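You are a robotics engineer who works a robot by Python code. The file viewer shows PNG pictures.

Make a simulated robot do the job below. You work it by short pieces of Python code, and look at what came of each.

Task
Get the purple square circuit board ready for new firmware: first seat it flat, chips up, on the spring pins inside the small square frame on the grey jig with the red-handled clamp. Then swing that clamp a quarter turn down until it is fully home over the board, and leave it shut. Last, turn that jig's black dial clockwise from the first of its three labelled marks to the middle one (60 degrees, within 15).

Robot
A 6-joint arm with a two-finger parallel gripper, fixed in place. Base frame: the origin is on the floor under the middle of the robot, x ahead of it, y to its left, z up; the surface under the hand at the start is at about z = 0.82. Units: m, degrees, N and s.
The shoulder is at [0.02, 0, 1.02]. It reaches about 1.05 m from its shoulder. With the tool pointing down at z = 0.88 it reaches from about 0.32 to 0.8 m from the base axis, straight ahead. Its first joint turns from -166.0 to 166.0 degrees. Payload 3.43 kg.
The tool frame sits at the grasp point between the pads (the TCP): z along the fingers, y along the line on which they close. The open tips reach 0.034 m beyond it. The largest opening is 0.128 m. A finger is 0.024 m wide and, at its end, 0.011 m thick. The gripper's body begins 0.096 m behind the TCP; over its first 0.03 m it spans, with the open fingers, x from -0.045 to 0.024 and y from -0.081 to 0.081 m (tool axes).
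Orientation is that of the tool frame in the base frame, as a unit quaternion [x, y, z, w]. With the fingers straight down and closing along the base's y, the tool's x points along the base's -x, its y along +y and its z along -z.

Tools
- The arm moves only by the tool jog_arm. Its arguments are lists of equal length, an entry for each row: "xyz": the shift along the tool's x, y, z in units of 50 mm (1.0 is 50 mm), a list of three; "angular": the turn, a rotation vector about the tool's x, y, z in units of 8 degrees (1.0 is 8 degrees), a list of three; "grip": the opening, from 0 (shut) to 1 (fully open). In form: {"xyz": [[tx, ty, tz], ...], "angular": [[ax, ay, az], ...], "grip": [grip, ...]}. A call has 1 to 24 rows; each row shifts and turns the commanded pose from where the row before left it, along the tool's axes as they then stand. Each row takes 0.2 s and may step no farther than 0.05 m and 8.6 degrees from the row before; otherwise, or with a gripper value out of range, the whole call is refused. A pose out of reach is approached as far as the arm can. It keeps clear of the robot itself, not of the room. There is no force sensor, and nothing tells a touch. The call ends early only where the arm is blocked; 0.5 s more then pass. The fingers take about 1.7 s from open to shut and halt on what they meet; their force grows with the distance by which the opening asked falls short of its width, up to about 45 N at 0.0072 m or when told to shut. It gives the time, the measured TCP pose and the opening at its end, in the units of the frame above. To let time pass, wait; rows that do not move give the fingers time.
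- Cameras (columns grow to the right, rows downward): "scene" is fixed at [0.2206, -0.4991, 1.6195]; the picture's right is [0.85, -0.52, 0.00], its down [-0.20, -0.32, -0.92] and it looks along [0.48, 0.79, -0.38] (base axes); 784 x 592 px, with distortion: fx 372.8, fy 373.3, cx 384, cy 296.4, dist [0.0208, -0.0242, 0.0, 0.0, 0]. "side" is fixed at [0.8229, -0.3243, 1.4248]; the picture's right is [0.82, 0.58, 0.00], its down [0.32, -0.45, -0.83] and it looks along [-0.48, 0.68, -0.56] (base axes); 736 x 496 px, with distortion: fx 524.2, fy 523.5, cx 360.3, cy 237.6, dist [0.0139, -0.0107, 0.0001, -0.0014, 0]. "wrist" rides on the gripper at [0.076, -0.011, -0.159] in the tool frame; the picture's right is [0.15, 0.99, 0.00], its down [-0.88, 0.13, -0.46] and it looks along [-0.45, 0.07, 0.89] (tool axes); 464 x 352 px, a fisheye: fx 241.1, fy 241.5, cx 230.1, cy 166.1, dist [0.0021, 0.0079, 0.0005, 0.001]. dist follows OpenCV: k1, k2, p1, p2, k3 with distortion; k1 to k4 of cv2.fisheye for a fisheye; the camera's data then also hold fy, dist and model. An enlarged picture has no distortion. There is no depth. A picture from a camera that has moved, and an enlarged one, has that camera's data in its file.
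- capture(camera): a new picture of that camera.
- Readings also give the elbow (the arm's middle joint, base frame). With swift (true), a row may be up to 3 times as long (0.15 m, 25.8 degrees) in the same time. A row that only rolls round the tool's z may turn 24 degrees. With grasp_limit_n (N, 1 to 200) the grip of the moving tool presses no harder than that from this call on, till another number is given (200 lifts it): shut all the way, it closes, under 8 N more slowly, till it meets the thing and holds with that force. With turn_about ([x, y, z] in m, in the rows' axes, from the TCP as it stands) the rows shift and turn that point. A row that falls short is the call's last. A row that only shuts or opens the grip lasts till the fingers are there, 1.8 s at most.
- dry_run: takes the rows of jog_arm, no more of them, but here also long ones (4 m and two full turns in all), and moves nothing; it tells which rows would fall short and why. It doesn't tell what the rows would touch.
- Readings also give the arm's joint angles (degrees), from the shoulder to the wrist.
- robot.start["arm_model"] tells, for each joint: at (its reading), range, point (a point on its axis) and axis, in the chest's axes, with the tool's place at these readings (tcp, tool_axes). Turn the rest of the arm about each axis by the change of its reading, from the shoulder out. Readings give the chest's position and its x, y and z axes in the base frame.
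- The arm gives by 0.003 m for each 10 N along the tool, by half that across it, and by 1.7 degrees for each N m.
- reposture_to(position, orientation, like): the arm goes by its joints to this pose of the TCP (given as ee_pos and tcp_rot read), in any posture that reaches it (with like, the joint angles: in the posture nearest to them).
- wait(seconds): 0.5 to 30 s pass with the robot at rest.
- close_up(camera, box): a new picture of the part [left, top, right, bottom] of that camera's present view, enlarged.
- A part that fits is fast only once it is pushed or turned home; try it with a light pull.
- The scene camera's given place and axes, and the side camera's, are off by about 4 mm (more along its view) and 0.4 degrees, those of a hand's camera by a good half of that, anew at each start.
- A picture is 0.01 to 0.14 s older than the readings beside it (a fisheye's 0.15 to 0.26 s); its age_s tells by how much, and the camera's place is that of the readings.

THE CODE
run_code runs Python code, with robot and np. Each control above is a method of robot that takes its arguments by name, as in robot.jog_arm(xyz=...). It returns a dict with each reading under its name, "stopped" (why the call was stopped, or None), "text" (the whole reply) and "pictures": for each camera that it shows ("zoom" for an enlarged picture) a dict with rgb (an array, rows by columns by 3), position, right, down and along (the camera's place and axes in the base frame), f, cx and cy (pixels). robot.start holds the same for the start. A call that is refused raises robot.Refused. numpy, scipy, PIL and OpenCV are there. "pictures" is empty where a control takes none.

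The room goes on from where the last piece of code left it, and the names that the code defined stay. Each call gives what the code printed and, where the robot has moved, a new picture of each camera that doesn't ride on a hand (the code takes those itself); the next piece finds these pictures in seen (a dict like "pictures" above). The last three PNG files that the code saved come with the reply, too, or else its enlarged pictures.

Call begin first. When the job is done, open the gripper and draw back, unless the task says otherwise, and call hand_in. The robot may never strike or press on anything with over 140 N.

Request:
begin()

```text
The code runs in /workdir/runs/start0.
time_s: 0.0
ee_pos: [0.3669, 0.4063, 1.1547]
tcp_rot: [0.0, 1.0, 0.0, 0.0]
finger_gap: 0.1281
joint angles: [-49.5, 13.2, 0.0, 81.1, 0.0, 85.6, 49.6]
elbow: [0.1056, 0.0991, 1.3993]
chest position: [-0.0003, 0.0005, 1.0189]
chest axes: [[1.0, 0.0, -0.0002], [0.0, 1.0, -0.0001], [0.0002, 0.0001, 1.0]]
at 0 s; pictures: scene, side
```

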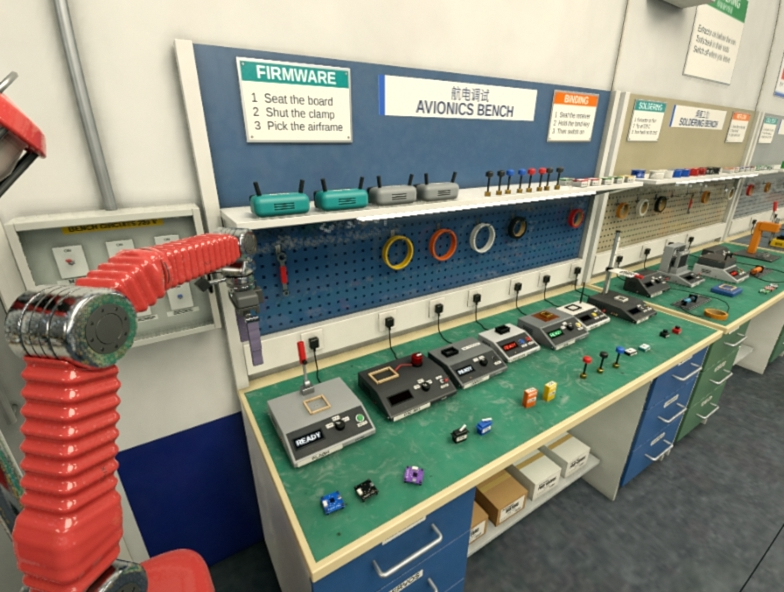

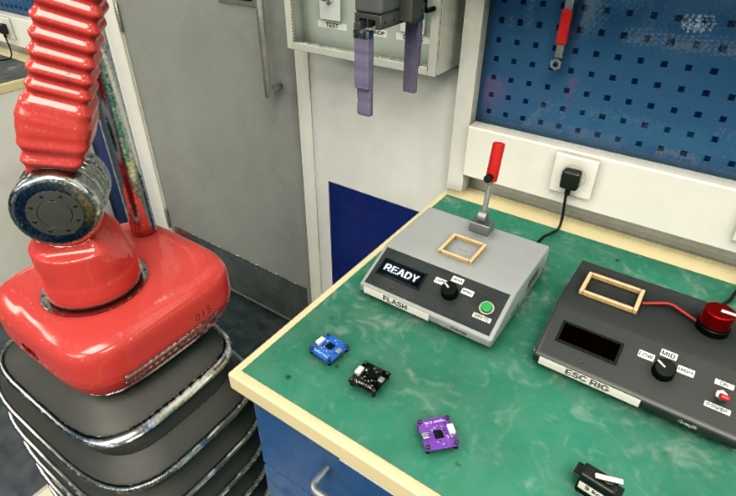

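```python
import json
for k,v in robot.start.items():
    if k!='pictures': print(k, v)
for k,p in robot.start['pictures'].items():
    print(k,{a:b for a,b in p.items() if a!='rgb'})
from PIL import Image
r=robot.close_up(camera='side',box=[350,130,570,350]); print(r['text']); Z1=r['pictures']['zoom']
Image.fromarray(Z1['rgb']).save('z1.png')
r=robot.close_up(camera='side',box=[390,390,490,480]); Z2=r['pictures']['zoom']
Image.fromarray(Z2['rgb']).save('z2.png')
r=robot.capture(camera='wrist'); W=r['pictures']['wrist']; print({a:b for a,b in W.items() if a!='rgb'})
Image.fromarray(W['rgb']).save('w.png')
print({a:b for a,b in Z1.items() if a!='rgb'}, Z1['rgb'].shape)
```

```text
stopped None
text time_s: 0.0
ee_pos: [0.3669, 0.4063, 1.1547]
tcp_rot: [0.0, 1.0, 0.0, 0.0]
finger_gap: 0.1281
joint angles: [-49.5, 13.2, 0.0, 81.1, 0.0, 85.6, 49.6]
elbow: [0.1056, 0.0991, 1.3993]
chest position: [-0.0003, 0.0005, 1.0189]
chest axes: [[1.0, 0.0, -0.0002], [0.0, 1.0, -0.0001], [0.0002, 0.0001, 1.0]]
time_s 0.0
ee_pos [0.3669, 0.4063, 1.1547]
tcp_rot [0.0, 1.0, 0.0, 0.0]
finger_gap 0.1281
joint angles [-49.5, 13.2, 0.0, 81.1, 0.0, 85.6, 49.6]
elbow [0.1056, 0.0991, 1.3993]
chest position [-0.0003, 0.0005, 1.0189]
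chest axes [[1.0, 0.0, -0.0002], [0.0, 1.0, -0.0001], [0.0002, 0.0001, 1.0]]
arm_model {'at': [-49.54, 13.23, 0.0, 81.15, -0.02, 85.6, 49.55], 'range': [[-164.0, 164.0], [-84.0, 118.0], [0.0, 0.0], [2.0, 147.0], [-164.0, 164.0], [-115.0, 115.0], [-172.0, 172.0]], 'point': [[0.0198, 0.0, -0.1735], [0.0198, -0.0001, 0.0015], [0.0375, 0.0207, 0.1178], [0.1041, 0.0989, 0.3802], [0.1893, 0.1988, 0.4103], [0.366, 0.4059, 0.3895], [0.366, 0.4059, 0.3195]], 'axis': [[0.0002, 0.0001, -1.0], [-0.7608, 0.6489, -0.0001], [0.0, 0.0, 0.0], [-0.7608, 0.6489, -0.0001], [0.6471, 0.7586, -0.0761], [-0.7609, 0.6489, -0.0005], [0.0008, 0.0001, -1.0]], 'slides': [False, False, False, False, False, False, False], 'tcp': [0.3662, 0.406, 0.1385], 'tool_axes': [[-1.0, 0.0002, -0.0008], [0.0002, 1.0, 0.0001], [0.0008, 0.0001, -1.0]]}
scene {'position': array([ 0.2206, -0.4991,  1.6195]), 'right': array([ 0.8545, -0.5195,  0.    ]), 'down': array([-0.1975, -0.3248, -0.9249]), 'along': array([ 0.4805,  0.7903, -0.3801]), 'f': 372.8, 'cx': 384.0, 'cy': 296.4, 'fy': 373.3, 'dist': array([ 0.0208, -0.0242,  0.    ,  0.    ,  0.    ]), 'model': 'radial', 'age_s': 0.056}
wrist {'position': array([0.2899, 0.3959, 1.3133]), 'right': array([-1.460e-01,  9.893e-01,  3.000e-04]), 'down': array([0.8808, 0.1298, 0.4553]), 'along': array([ 0.4504,  0.0667, -0.8904]), 'f': 241.1, 'cx': 230.1, 'cy': 166.1, 'fy': 241.5, 'dist': array([0.0021, 0.0079, 0.0005, 0.001 ]), 'model': 'fisheye', 'age_s': 0.24}
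side {'position': array([ 0.8229, -0.3243,  1.4248]), 'right': array([0.8166, 0.5772, 0.    ]), 'down': array([ 0.321 , -0.4541, -0.8312]), 'along': array([-0.4798,  0.6787, -0.556 ]), 'f': 524.2, 'cx': 360.3, 'cy': 237.6, 'fy': 523.5, 'dist': array([ 0.0139, -0.0107,  0.0001, -0.0014,  0.    ]), 'model': 'radial', 'age_s': 0.026}
2.27 times; it has an f, cx and cy of its own
{'position': array([0.2899, 0.3959, 1.3133]), 'right': array([-1.460e-01,  9.893e-01,  3.000e-04]), 'down': array([0.8808, 0.1298, 0.4553]), 'along': array([ 0.4504,  0.0667, -0.8904]), 'f': 241.1, 'cx': 230.1, 'cy': 166.1, 'fy': 241.5, 'dist': array([0.0021, 0.0079, 0.0005, 0.001 ]), 'model': 'fisheye', 'age_s': 0.24}
{'position': array([ 0.8229, -0.3243,  1.4248]), 'right': array([0.8166, 0.5772, 0.    ]), 'down': array([ 0.321 , -0.4541, -0.8312]), 'along': array([-0.4798,  0.6787, -0.556 ]), 'f': 1188.4, 'cx': 142.1, 'cy': 244.1, 'age_s': 0.026} (499, 736, 3)
at 0 s; pictures: z1.png, z2.png, w.png
```

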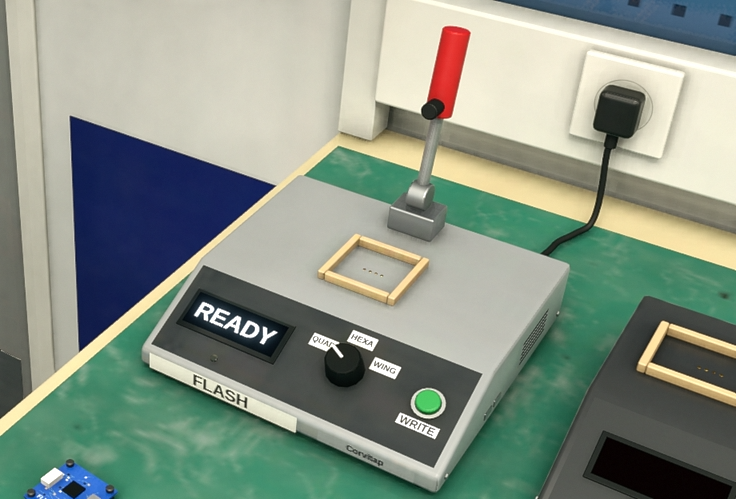

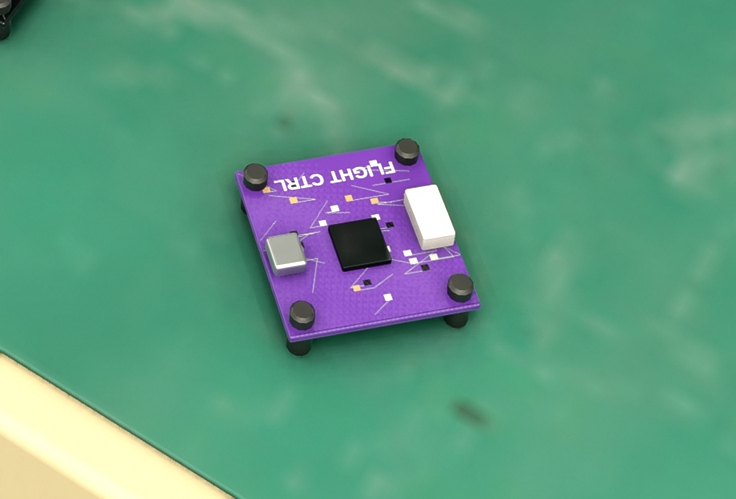

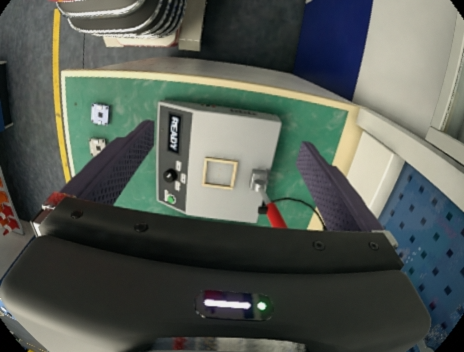

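```python
import cv2
from scipy.spatial.transform import Rotation as Rot
from scipy.optimize import least_squares
from PIL import ImageDraw
np.set_printoptions(precision=4,suppress=True)
def camR(p): return np.array([p['right'],p['down'],p['along']],float)
def ray(p,uv):
    u,v=uv; fy=p.get('fy',p['f'])
    K=np.array([[p['f'],0,p['cx']],[0,fy,p['cy']],[0,0,1.]])
    pt=np.array([[[u,v]]],float)
    if 'dist' in p and p.get('model')=='fisheye':
        x,y=cv2.fisheye.undistortPoints(pt,K,np.array(p['dist'],float))[0,0]
    elif 'dist' in p:
        x,y=cv2.undistortPoints(pt,K,np.array(p['dist'],float))[0,0]
    else: x,y=(u-p['cx'])/p['f'],(v-p['cy'])/fy
    d=camR(p).T@np.array([x,y,1.]); return np.array(p['position'],float),d/np.linalg.norm(d)
def proj(p,X):
    X=np.atleast_2d(np.array(X,float)); c=(X-p['position'])@camR(p).T
    fy=p.get('fy',p['f']); K=np.array([[p['f'],0,p['cx']],[0,fy,p['cy']],[0,0,1.]])
    if 'dist' in p and p.get('model')=='fisheye':
        return cv2.fisheye.projectPoints(c[:,None,:],np.zeros(3),np.zeros(3),K,np.array(p['dist'],float))[0][:,0]
    if 'dist' in p:
        return cv2.projectPoints(c,np.zeros(3),np.zeros(3),K,np.array(p['dist'],float))[0][:,0]
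    return np.c_[p['f']*c[:,0]/c[:,2]+p['cx'],fy*c[:,1]/c[:,2]+p['cy']]
def onz(p,uv,z):
    o,d=ray(p,uv); return o+d*(z-o[2])/d[2]
def tri(*obs):
    A=np.zeros((3,3));b=np.zeros(3);rs=[]
    for p,uv in obs:
        o,d=ray(p,uv);M=np.eye(3)-np.outer(d,d);A+=M;b+=M@o;rs.append((o,M))
    X=np.linalg.solve(A,b); return X,np.array([np.linalg.norm(M@(X-o)) for o,M in rs])
def save(p,name,scale=1):
    im=Image.fromarray(p['rgb'])
    if scale!=1: im=im.resize((int(im.width*scale),int(im.height*scale)),Image.BICUBIC)
    im.save(name)
def zoom(cam,box,name=None):
    r=robot.close_up(camera=cam,box=[int(b) for b in box]); z=r['pictures']['zoom']
    if name: save(z,name)
    return z
S1=zoom('scene',[260,330,390,470],'a.png')
S2=zoom('scene',[380,450,450,505],'b.png')
Z3=zoom('side',[410,130,530,290],'c.png')
for p in (S1,S2,Z3): print(p['rgb'].shape,p['f'],p['cx'],p['cy'])
```

```text
(591, 784, 3) 1582.2 641.6 -142.1
(591, 784, 3) 4041.5 57.1 -1657.6
(499, 736, 3) 1633.8 26.1 335.7
at 0 s; pictures: a.png, b.png, c.png
```

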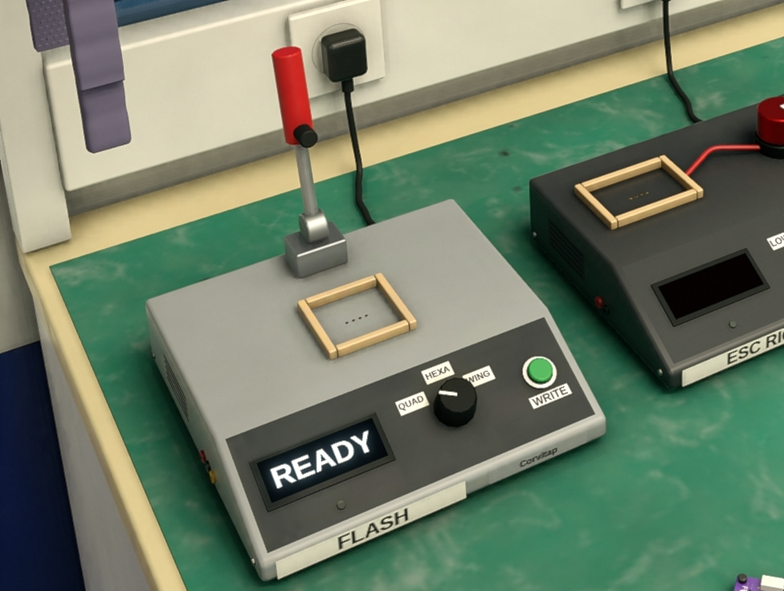

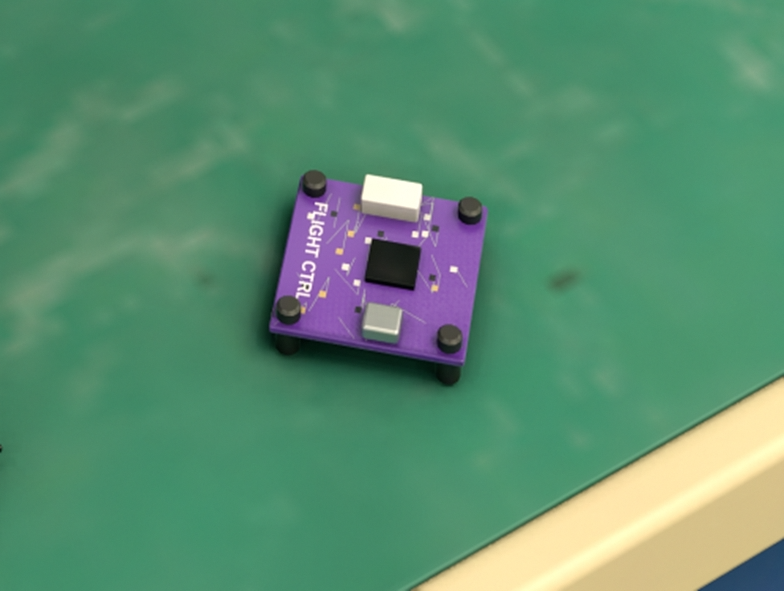

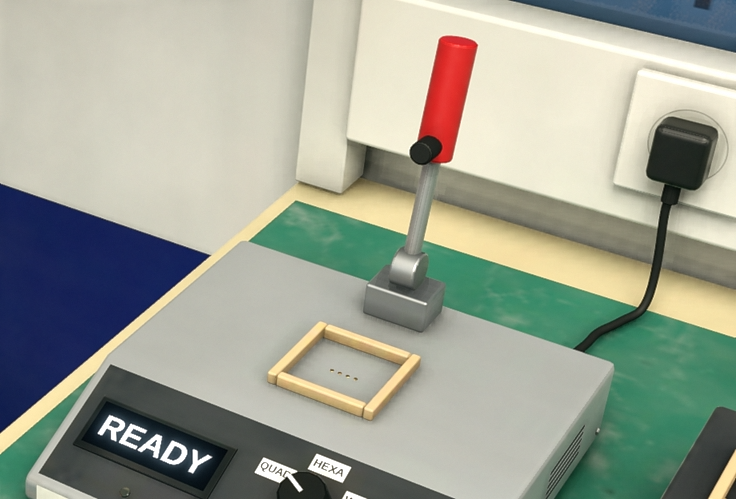

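```python
for n,a,b in [('A',(255,174),(288,306)),('B',(406,149),(314,180)),('C',(460,285),(470,207)),('D',(302,312),(449,336))]:
    print(n,*tri((Z2,a),(S2,b)))
for n,a,b in [('BL',(321,322),(297,302)),('BR',(420,356),(381,274)),('FR',(371,411),(416,321)),('FL',(268,374),(331,351)),('handle top',(458,41),(286,51)),('pad',(421,153),(308,137)),('pins',(344,375),(356,319)),('hub',(409,268),(314,227))]:
    print(n,*tri((Z3,a),(S1,b)))
for n,a,b in [('dial',(343,358),(456,396)),('btn',(428,401),(540,370)),('topBL',(303,176),(147,300)),('topBR',(570,264),(453,199)),('panelTL',(203,265),(227,438)),('panelTR',(482,374),(545,317)),('panelBR',(434,467),(593,414)),('panelBL',(151,344),(268,552))]:
    print(n,*tri((Z1,a),(S1,b)))
```

```text
A [0.6323 0.0778 0.8339] [0.0048 0.0048]
B [0.6585 0.1047 0.8343] [0.0047 0.0047]
C [0.6859 0.0784 0.8344] [0.0048 0.0048]
D [0.6596 0.0516 0.8338] [0.005 0.005]
BL [0.4962 0.4389 0.8866] [0.0046 0.0046]
BR [0.5604 0.4356 0.8888] [0.0051 0.0051]
FR [0.5603 0.3715 0.8888] [0.0045 0.0045]
FL [0.4968 0.3721 0.8883] [0.0037 0.0037]
handle top [0.528  0.5093 1.0504] [0.0035 0.0035]
pad [0.5282 0.4773 0.9939] [0.0034 0.0034]
pins [0.5282 0.4061 0.8801] [0.0043 0.0043]
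hub [0.5284 0.4843 0.9127] [0.0049 0.0049]
dial [0.5568 0.2988 0.8779] [0.0048 0.0048]
btn [0.6225 0.3018 0.8685] [0.0046 0.0046]
topBL [0.4064 0.5131 0.8754] [0.0047 0.0047]
topBR [0.6515 0.5052 0.8813] [0.0047 0.0047]
panelTL [0.4114 0.3389 0.8788] [0.0044 0.0044]
panelTR [0.6459 0.3373 0.8802] [0.0045 0.0045]
panelBR [0.6454 0.2678 0.8449] [0.0048 0.0048]
panelBL [0.4109 0.2669 0.8447] [0.0045 0.0045]
at 0 s; pictures: none, as the robot has not moved
```

```python
R0=Rot.from_quat([0,1,0,0])
def ori(yaw,tilt=0):
    # yaw about base z; tilt about base x (deg)
    return Rot.from_euler('x',tilt,degrees=True)*Rot.from_euler('z',yaw,degrees=True)*R0
class St: pass
st=St(); st.p=np.array(robot.start['ee_pos']); st.R=Rot.from_quat(robot.start['tcp_rot']); st.g=1.0; st.last=robot.start
def report(r):
    st.last=r
    p=np.array(r['ee_pos']); R=Rot.from_quat(r['tcp_rot'])
    print('t',r['time_s'],'pos',p,'err mm',np.round((p-st.p)*1000,1),'rot err',np.round(np.degrees((R*st.R.inv()).as_rotvec()),2),'gap',r['finger_gap'],'q',r['joint angles'],'stopped',r['stopped'])
def rows_for(poses,p=None,R=None):
    p=st.p.copy() if p is None else p; R=st.R if R is None else R
    xyz=[];ang=[]
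    for P,Q in poses:
        xyz.append((R.inv().apply(P-p)/0.05).tolist()); ang.append((np.degrees((R.inv()*Q).as_rotvec())/8).tolist())
        p,R=np.array(P),Q
    return xyz,ang
def path(poses,g=None,quiet=False,**kw):
    if g is not None: st.g=g
    for i in range(0,len(poses),24):
        ch=poses[i:i+24]; xyz,ang=rows_for(ch)
        r=robot.jog_arm(xyz=xyz,angular=ang,grip=[st.g]*len(ch),**kw)
        st.p,st.R=np.array(ch[-1][0],float),ch[-1][1]; st.last=r
        if r['stopped']:
            print('STOPPED',r['text']); break
    if not quiet: report(r)
    return r
def line(P,Q,step=0.03,astep=6,p=None,R=None):
    p=st.p if p is None else p; R=st.R if R is None else R
    P=np.array(P,float); rv=(Q*R.inv()).as_rotvec()
    n=int(max(1,np.ceil(np.linalg.norm(P-p)/step),np.ceil(np.degrees(np.linalg.norm(rv))/astep)))
    return [(p+(P-p)*k/n,Rot.from_rotvec(rv*k/n)*R) for k in range(1,n+1)]
def go(P=None,Q=None,step=0.03,astep=6,g=None,**kw):
    return path(line(st.p if P is None else P,st.R if Q is None else Q,step,astep),g,**kw)
def grip(g,**kw):
    return path([(st.p,st.R)],g,**kw)
def wcap(name=None,scale=2):
    r=robot.capture(camera='wrist'); w=r['pictures']['wrist']; tagp(w)
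    if name: save(w,name,scale)
    return w
def tagp(w):
    w['tp']=np.array(st.last['ee_pos']); w['tR']=Rot.from_quat(st.last['tcp_rot']); return w
def wzoom(X,half,name=None,w=None):
    w=w or wcap(); u,v=proj(w,X)[0]
    b=[u-half,v-half*0.76,u+half,v+half*0.76]
    b=[max(0,b[0]),max(0,b[1]),min(464,b[2]),min(352,b[3])]
    return tagp(zoom('wrist',b,name))
go([0.44,0.33,1.16],ori(90))
go([0.528,0.36,1.10],ori(90))
robot.wait(seconds=0.5)
w1=wcap('w.png')
wz1=wzoom([0.528,0.404,0.885],50,'a.png',w1)
print(wz1['rgb'].shape,{a:b for a,b in wz1.items() if a!='rgb'})
```

```text
t 3.5 pos [0.4402 0.3296 1.1612] err mm [ 0.2 -0.4  1.2] rot err [ 0.16 -0.    0.  ] gap 0.1281 q [-38.1, 13.3, 0.0, 80.2, 0.2, 86.4, -51.9] stopped None
t 5.5 pos [0.5276 0.3615 1.104 ] err mm [-0.4  1.5  4. ] rot err [ 0.08 -0.08  0.  ] gap 0.1281 q [-35.3, 27.4, 0.0, 68.2, 0.1, 84.3, -54.7] stopped None
(464, 464, 3) {'position': array([0.5385, 0.2836, 1.2615]), 'right': array([-0.9892, -0.1465,  0.0008]), 'down': array([-0.1298,  0.8793,  0.4583]), 'along': array([-0.0678,  0.4532, -0.8888]), 'f': 1063.3, 'cx': 256.3, 'cy': 417.6, 'age_s': 0.244, 'tp': array([0.5276, 0.3615, 1.104 ]), 'tR': Rotation.from_matrix(array([[ 0.    , -1.    ,  0.0014],
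                            [-1.    ,  0.    ,  0.0014],
                            [-0.0014, -0.0014, -1.    ]]))}
at 6 s; pictures: scene, side, w.png, a.png
```

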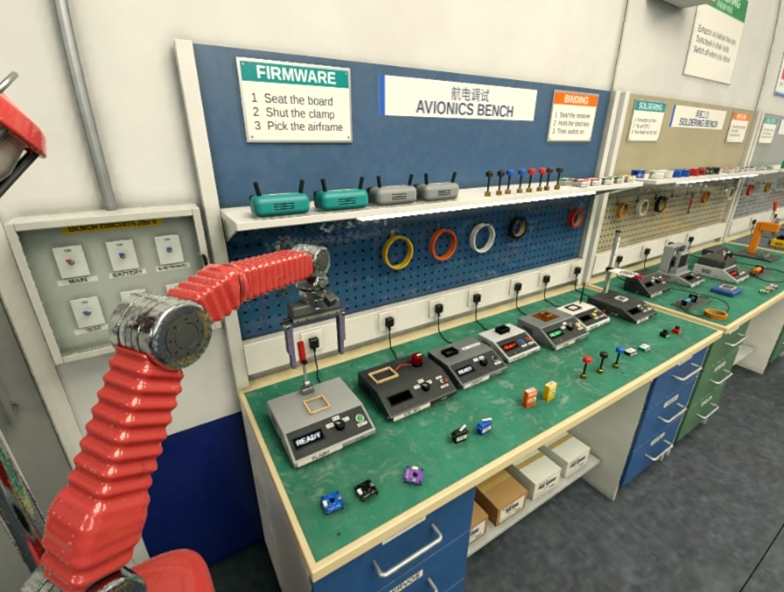

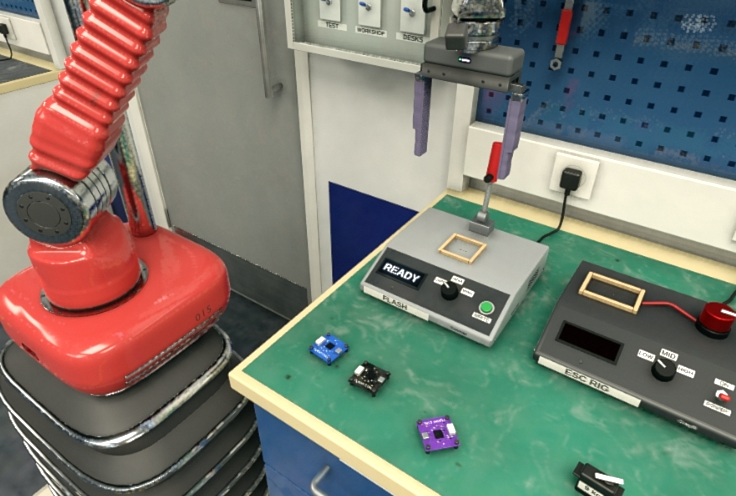

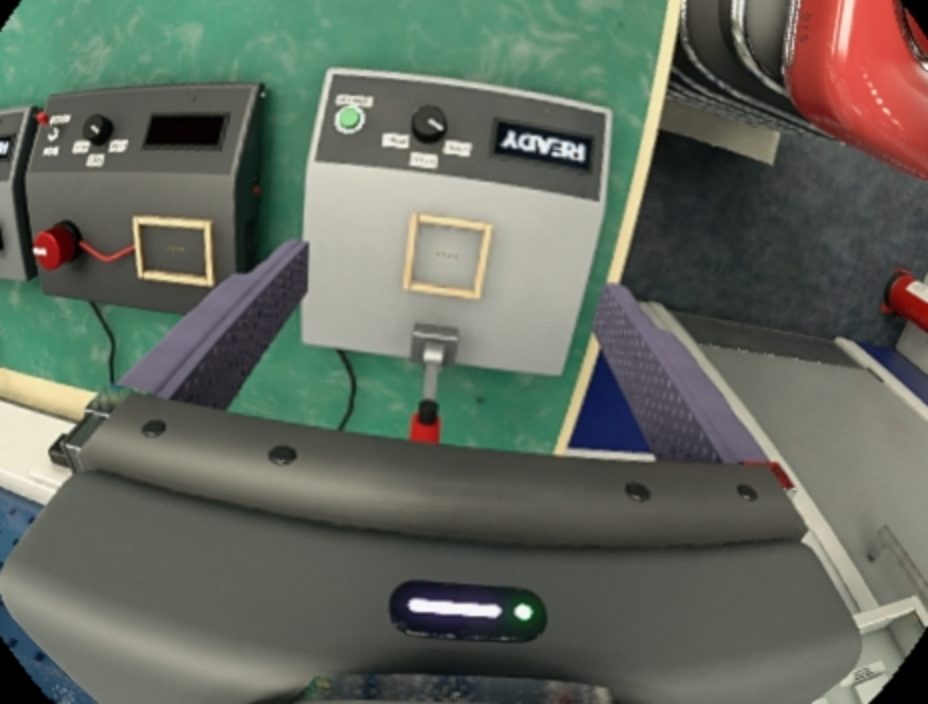

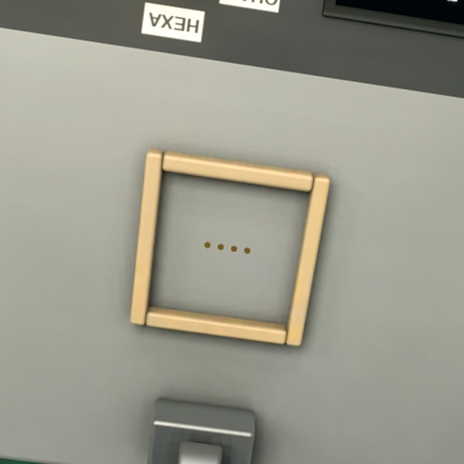

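```python
def settle(s=0.5):
    r=robot.wait(seconds=s); report(r); return r
settle(1.0)
r=robot.capture(camera='wrist'); print(r.keys()); print(r['text'])
go([0.528,0.33,1.10]); settle(); 
go([0.528,0.36,1.10]); settle();
path([(st.p,st.R)]*3); settle()
```

```text
t 7.1 pos [0.5275 0.3615 1.104 ] err mm [-0.5  1.5  4. ] rot err [ 0.08 -0.08  0.  ] gap 0.1281 q [-35.3, 27.4, 0.0, 68.2, 0.1, 84.3, -54.7] stopped None
dict_keys(['stopped', 'text', 'taken', 'pictures'])
taken
t 7.6 pos [0.5301 0.3306 1.1032] err mm [2.1 0.6 3.2] rot err [ 0.41 -0.08  0.  ] gap 0.1281 q [-32.9, 24.6, 0.0, 72.3, 0.2, 82.9, -57.2] stopped None
t 8.1 pos [0.53   0.3309 1.103 ] err mm [2.  0.9 3. ] rot err [ 0.16 -0.    0.  ] gap 0.1281 q [-33.0, 24.7, 0.0, 72.2, 0.1, 83.1, -57.1] stopped None
t 8.8 pos [0.5288 0.3596 1.1043] err mm [ 0.8 -0.4  4.3] rot err [-0. -0.  0.] gap 0.1281 q [-35.3, 27.4, 0.0, 67.9, 0.0, 84.7, -54.7] stopped None
t 9.3 pos [0.5291 0.3592 1.1046] err mm [ 1.1 -0.8  4.6] rot err [ 0.16 -0.    0.  ] gap 0.1281 q [-35.2, 27.4, 0.0, 67.9, 0.1, 84.6, -54.8] stopped None
t 9.9 pos [0.5291 0.3592 1.1046] err mm [ 1.1 -0.8  4.6] rot err [ 0.16 -0.    0.  ] gap 0.1281 q [-35.2, 27.4, 0.0, 67.9, 0.1, 84.6, -54.8] stopped None
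t 10.4 pos [0.5291 0.3592 1.1046] err mm [ 1.1 -0.8  4.6] rot err [ 0.16 -0.    0.  ] gap 0.1281 q [-35.2, 27.4, 0.0, 67.9, 0.1, 84.6, -54.8] stopped None
at 10 s; pictures: scene, side
```

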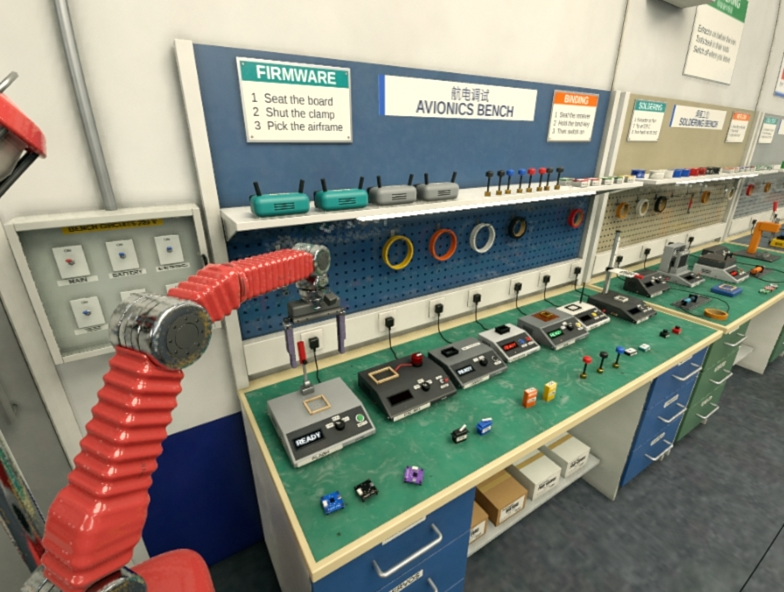

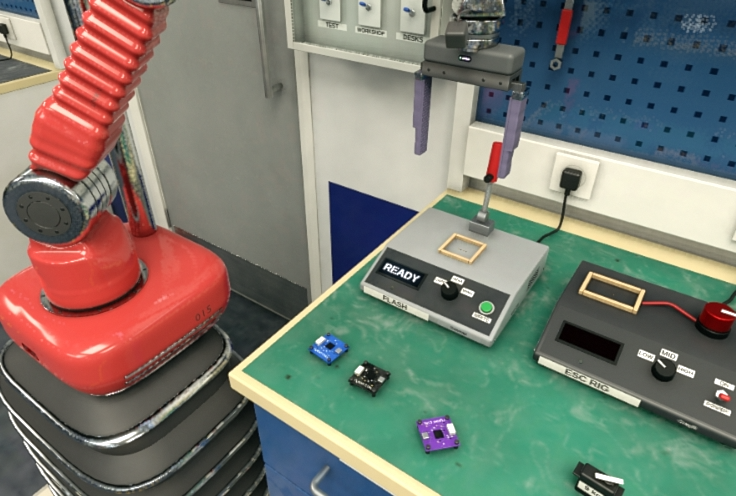

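```python
views=[]
def view(P,Q,X,half=40,name=None):
    go(P,Q,quiet=True); r=robot.wait(seconds=0.6); st.last=r
    w=wcap(); z=wzoom(X,half,name,w); z['cp']=st.p.copy(); z['cR']=st.R; z['w']=w
    off=z['tR'].inv().apply(z['position']-z['tp'])
    offc=st.R.inv().apply(z['position']-st.p)
    print('cmd',st.p,'err',np.round((z['tp']-st.p)*1e3,1),np.round(np.degrees((z['tR']*st.R.inv()).as_rotvec()),2),'cam off meas',off,'cmd',offc)
    return z
F=np.array([0.528,0.404,0.882])
for P,Q in [([0.528,0.38,1.10],ori(45)),([0.528,0.38,1.10],ori(0)),([0.53,0.36,1.10],ori(135)),([0.56,0.37,1.10],ori(170)),([0.528,0.33,1.10],ori(90)),([0.528,0.39,0.99],ori(90)),([0.45,0.37,0.98],ori(90)),([0.61,0.37,0.98],ori(90)),([0.528,0.33,0.98],ori(90)),([0.528,0.39,0.96],ori(90))]:
    views.append(view(P,Q,F,half=45 if P[2]>1.05 else 65))
def montage(vs,name,cols=4):
    h,w=vs[0].shape[:2]; rows=(len(vs)+cols-1)//cols
    M=np.zeros((rows*h,cols*w,3),np.uint8)
    for i,v in enumerate(vs): M[i//cols*h:i//cols*h+v.shape[0],i%cols*w:i%cols*w+v.shape[1]]=v[:h,:w]
    Image.fromarray(M).save(name)
montage([v['rgb'] for v in views],'a.png')
```

```text
cmd [0.528 0.38  1.1  ] err [-1.2 -0.1  3.2] [-0.04  0.11 -0.18] cam off meas [ 0.0749 -0.0114 -0.1587] cmd [ 0.0756 -0.0105 -0.162 ]
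cmd [0.528 0.38  1.1  ] err [ 0.  -0.9  3.5] [-0.23  0.23  0.11] cam off meas [ 0.0772 -0.0126 -0.1584] cmd [ 0.0765 -0.013  -0.1623]
cmd [0.53 0.36 1.1 ] err [-0.9 -0.7  3.5] [-0.   -0.   -0.18] cam off meas [ 0.0758 -0.0113 -0.1577] cmd [ 0.0757 -0.0099 -0.1612]
cmd [0.56 0.37 1.1 ] err [ 0.1 -1.4  3.5] [ 0.12  0.1  -0.1 ] cam off meas [ 0.0744 -0.0127 -0.1581] cmd [ 0.0751 -0.0109 -0.1615]
cmd [0.528 0.33  1.1  ] err [-0.8  0.2  3.5] [ 0.24 -0.08  0.24] cam off meas [ 0.0778 -0.011  -0.1583] cmd [ 0.0782 -0.0103 -0.1615]
cmd [0.528 0.39  0.99 ] err [-0.6 -0.1  3.5] [0.16 0.16 0.32] cam off meas [ 0.0757 -0.0115 -0.1584] cmd [ 0.0762 -0.0118 -0.1617]
cmd [0.45 0.37 0.98] err [ 0.5 -0.1 -0.9] [0.08 0.08 0.16] cam off meas [ 0.0762 -0.0116 -0.1595] cmd [ 0.0765 -0.0125 -0.1585]
cmd [0.61 0.37 0.98] err [0.4 1.5 4.8] [0.08 0.08 0.16] cam off meas [ 0.0759 -0.0096 -0.1579] cmd [ 0.0746 -0.0104 -0.1626]
cmd [0.528 0.33  0.98 ] err [-0.9  0.3  4.8] [-0.   -0.    0.16] cam off meas [ 0.0768 -0.012  -0.1582] cmd [ 0.0765 -0.0113 -0.163 ]
cmd [0.528 0.39  0.96 ] err [0.  0.9 2.1] [-0.   -0.    0.16] cam off meas [ 0.0767 -0.0109 -0.1588] cmd [ 0.0758 -0.0111 -0.1609]
at 36 s; pictures: scene, side, a.png
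```

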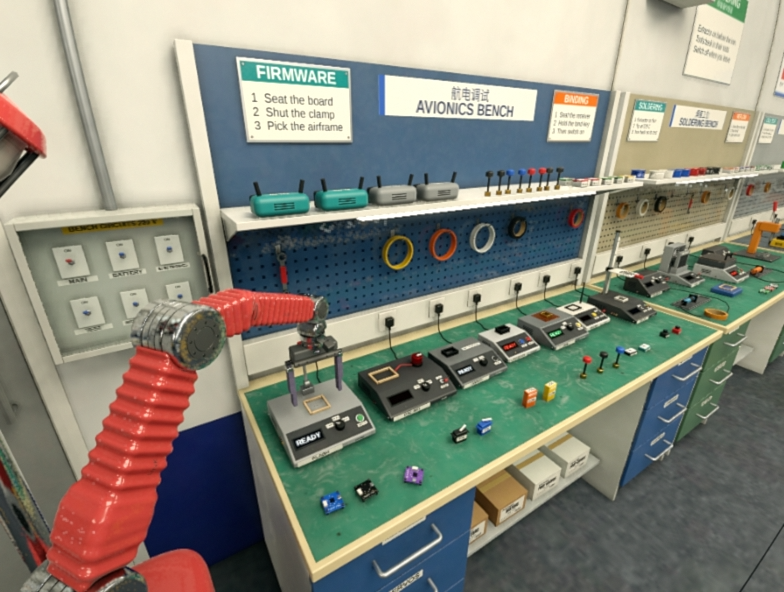

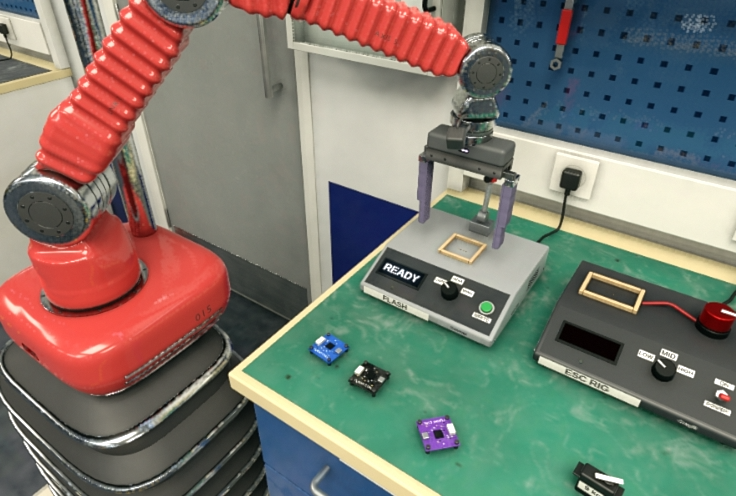

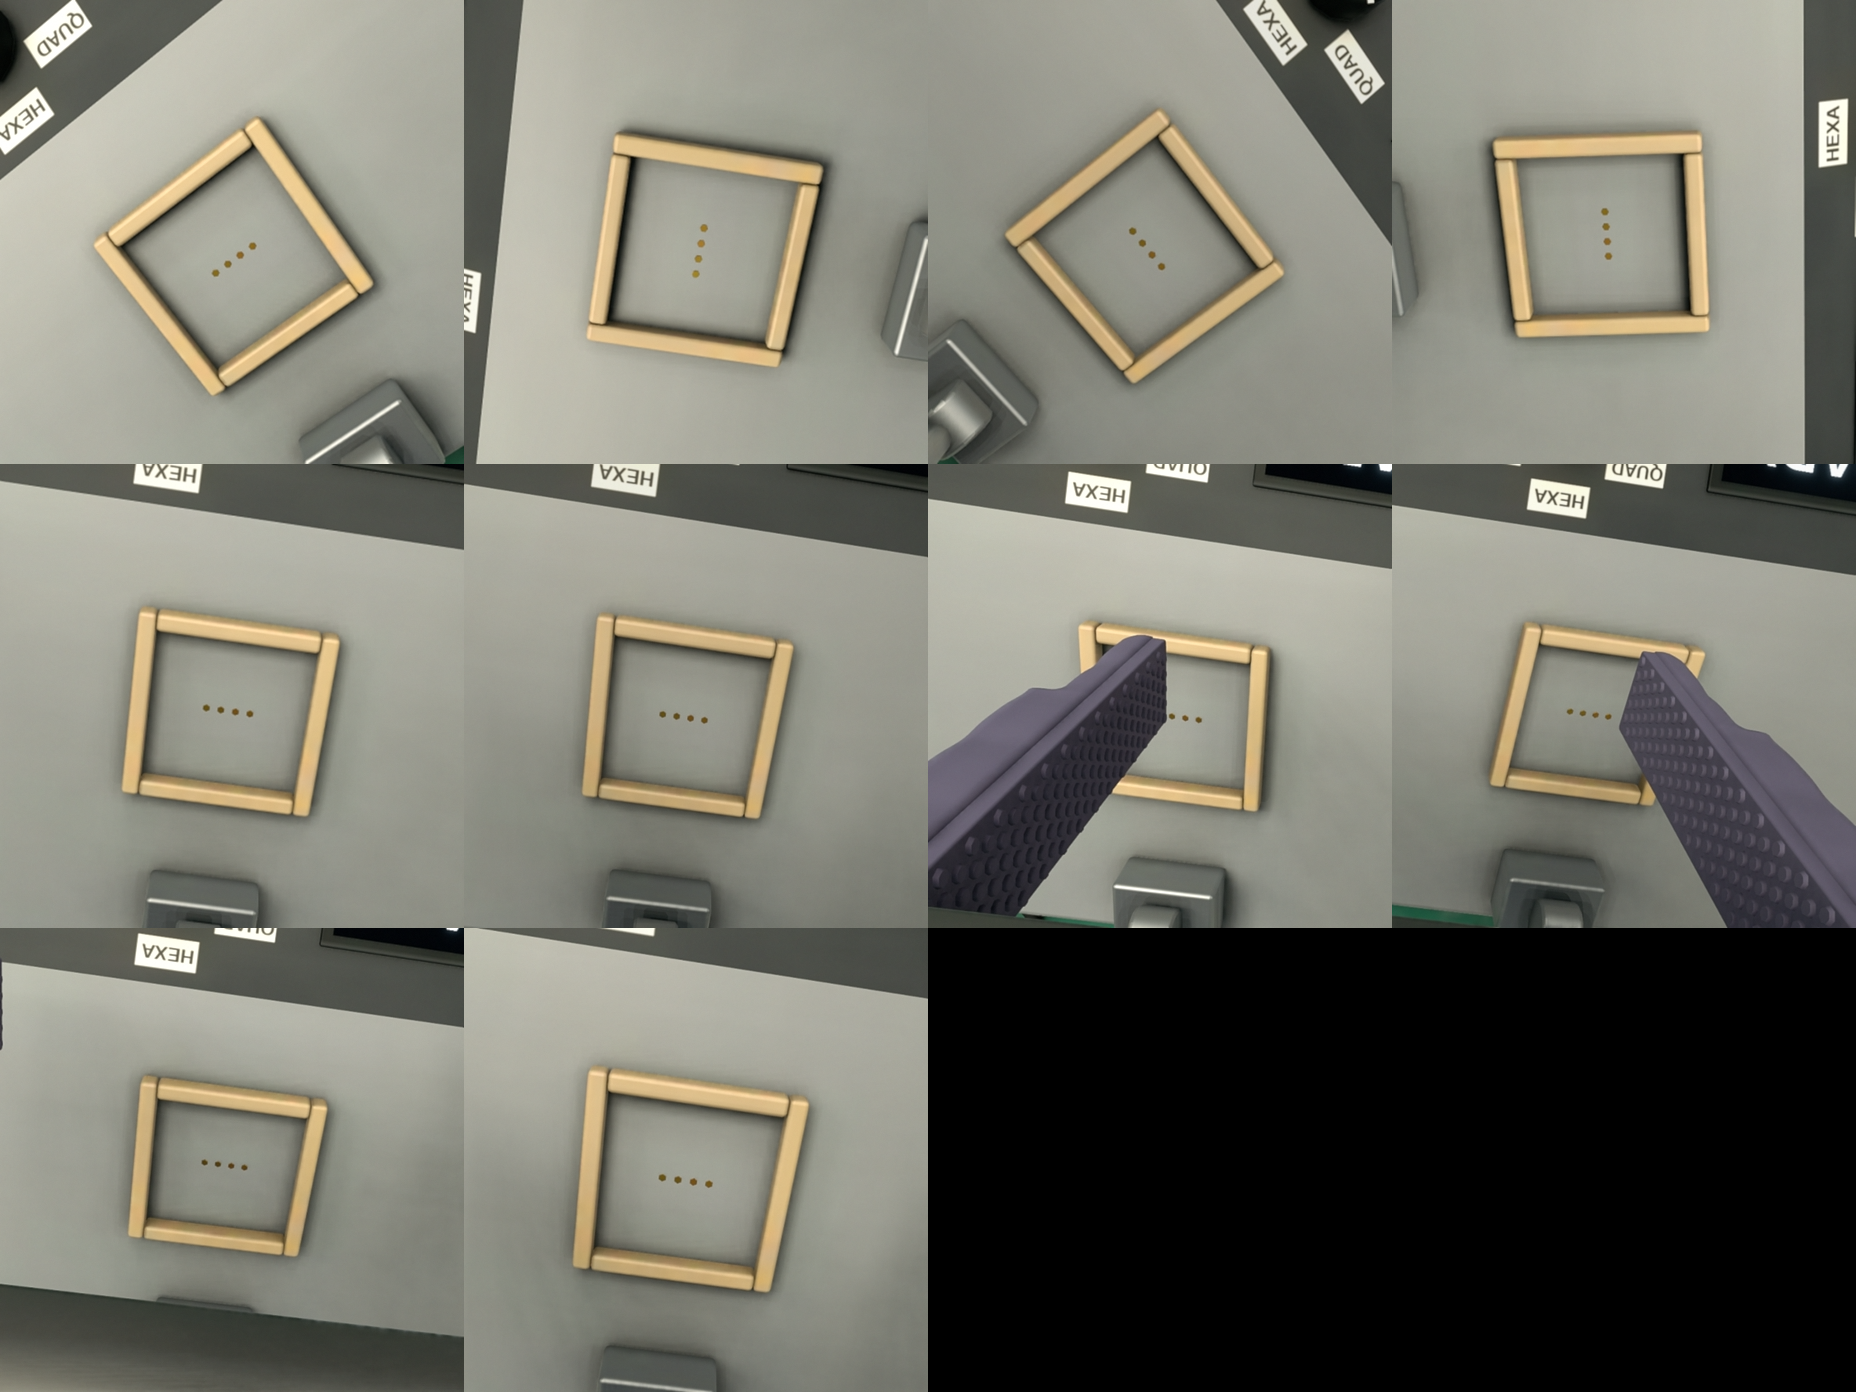

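```python
from scipy import ndimage as ndi
def pins(z):
    im=z['rgb'].astype(float); d=im[...,0]-im[...,2]
    m=(d>35)&(im[...,2]<80)
    lab,n=ndi.label(m); out=[]
    for i in range(1,n+1):
        ys,xs=np.nonzero(lab==i)
        if 10<len(ys)<90 and np.ptp(xs)<12 and np.ptp(ys)<12 and abs(xs.mean()-232)<60 and abs(ys.mean()-245)<60:
            mm=ndi.binary_dilation(lab==i,iterations=2); wt=np.clip(np.median(im[...,2][ndi.binary_dilation(mm,iterations=2)&~mm])-im[...,2],0,None)*mm
            yy,xx=np.mgrid[:im.shape[0],:im.shape[1]]
            out.append(((wt*xx).sum()/wt.sum(),(wt*yy).sum()/wt.sum()))
    out.sort(key=lambda uv:onz(z,uv,0.88)[0])
    return out
obs=[]
for i,z in enumerate(views+[wz1]):
    P=pins(z); print(i,len(P),np.mean([onz(z,uv,0.88) for uv in P],0), z['f'])
    if len(P)==4: obs.append((z,np.array(P)))
def corr(z,c):
    # c: rot(3, deg, tool axes), trans(3, mm, tool axes)
    q=dict(z); T=z['tR']; D=Rot.from_rotvec(T.apply(np.radians(c[:3])))
    q['position']=np.array(z['position'])+T.apply(np.array(c[3:6])*1e-3)
    for k in ('right','down','along'): q[k]=D.apply(z[k])
    return q
def res(x):
    c=x[:6]; C=x[6:9]; a,s=x[9],x[10]
    P=C+np.outer(np.arange(4)-1.5,[np.cos(a)*s,np.sin(a)*s,0])
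    r=[]
    for z,uv in obs:
        q=corr(z,c); dist=np.linalg.norm(C-q['position'])
        e=(proj(q,P)-uv)/z['f']*dist*1e3
        r+=list(e.mean(0)/0.5)+list(((e-e.mean(0))/0.1).ravel())
    return np.r_[r,c[:3]/0.25,c[3:]/2.5]
s=least_squares(res,np.r_[np.zeros(6),0.528,0.404,0.88,0,0.005],x_scale=np.r_[np.ones(6),[1e-3]*3,0.01,1e-4])
print(s.x, np.degrees(s.x[9])); print(np.sqrt(np.diag(np.linalg.inv(s.jac.T@s.jac))))
print(s.fun[:-6].reshape(-1,10)[:,:2]*0.5)
```

```text
0 4 [0.5309 0.4084 0.88  ] 1171.1
1 4 [0.5291 0.4067 0.88  ] 1155.5
2 4 [0.5314 0.4117 0.88  ] 1167.9
3 4 [0.5307 0.4126 0.88  ] 1172.7
4 4 [0.5309 0.4085 0.88  ] 1203.7
5 4 [0.5325 0.409  0.88  ] 803.6
6 3 [0.5297 0.4093 0.88  ] 739.1
7 4 [0.5321 0.4106 0.88  ] 767.3
8 4 [0.5323 0.4083 0.88  ] 819.6
9 4 [0.5315 0.4096 0.88  ] 810.4
10 4 [0.5307 0.4091 0.88  ] 1063.3
[ 0.0999 -0.1035 -0.1905  0.7779  2.8215  0.1802  0.529   0.4101  0.8775
  0.0063  0.005 ] 0.358775462762289
[0.1272 0.1317 0.1926 0.9596 0.8685 2.4987 0.0003 0.0003 0.0028 0.0045
 0.    ]
[[-0.0541 -0.6294]
 [ 0.7635 -0.2742]
 [ 0.5218 -0.1916]
 [ 0.4404  0.5374]
 [-0.9474  0.5083]
 [ 0.6864  0.5844]
 [-0.2211 -0.9421]
 [ 0.2159  0.5261]
 [-0.334  -0.1994]
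 [-0.9888  0.1006]]
at 36 s; pictures: none, as the robot has not moved
```

```python
cc=s.x[:6].copy()
def draw(z,pts,name=None,scale=2,lines=(),c=None):
    q=corr(z,cc if c is None else c) if 'tR' in z else z
    im=Image.fromarray(z['rgb']).resize((z['rgb'].shape[1]*scale,z['rgb'].shape[0]*scale),Image.BICUBIC); d=ImageDraw.Draw(im)
    if len(pts):
        for u,v in (proj(q,pts)+0.5)*scale: d.ellipse([u-2,v-2,u+2,v+2],fill=(255,0,0))
    for L in lines:
        uv=(proj(q,L)+0.5)*scale; d.line([tuple(a) for a in uv],fill=(0,255,255),width=1)
    if name: im.save(name)
    return np.array(im)
def tool2base(z,pts):
    # use camera pose for consistency
    return z['tp']+z['tR'].apply(pts)
offs=np.array([v['tR'].inv().apply(v['position']-v['tp']) for v in views]); camoff=offs.mean(0); print(camoff)
camax=np.mean([v['tR'].inv().apply(camR(v)) for v in views],0); print(camax)
u,_,vt=np.linalg.svd(camax); camax=u@vt
def toolcam(z):
    q=dict(z); q['position']=camoff.copy(); q['right'],q['down'],q['along']=camax; q['tR']=Rot.identity(); q['tp']=np.zeros(3); return q
fl=tagp(zoom('wrist',[115,105,175,165])); fr=tagp(zoom('wrist',[280,125,340,185]))
ims=[]
for z,sg in ((fl,-1),(fr,1)):
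    y=sg*0.06405
    ims.append(draw(toolcam(z),[],lines=[[[0.012,y,0],[0.012,y,0.034],[-0.012,y,0.034],[-0.012,y,0]]]))
montage(ims,'a.png',2)
def sq(C,h,zz,a=0):
    Rz=Rot.from_euler('z',a,degrees=True)
    return np.array([C[0],C[1],zz])+Rz.apply([[-h,-h,0],[h,-h,0],[h,h,0],[-h,h,0],[-h,-h,0]])
C=s.x[6:9]
montage([draw(views[i],[],lines=[sq(C,0.032,0.884),sq(C,0.026,0.884)]) for i in (1,7,8,9)],'b.png',2)
```

```text
[ 0.0761 -0.0114 -0.1584]
[[ 0.146   0.9893 -0.0002]
 [-0.8805  0.1298 -0.4559]
 [-0.4511  0.0667  0.89  ]]
at 36 s; pictures: a.png, b.png
```

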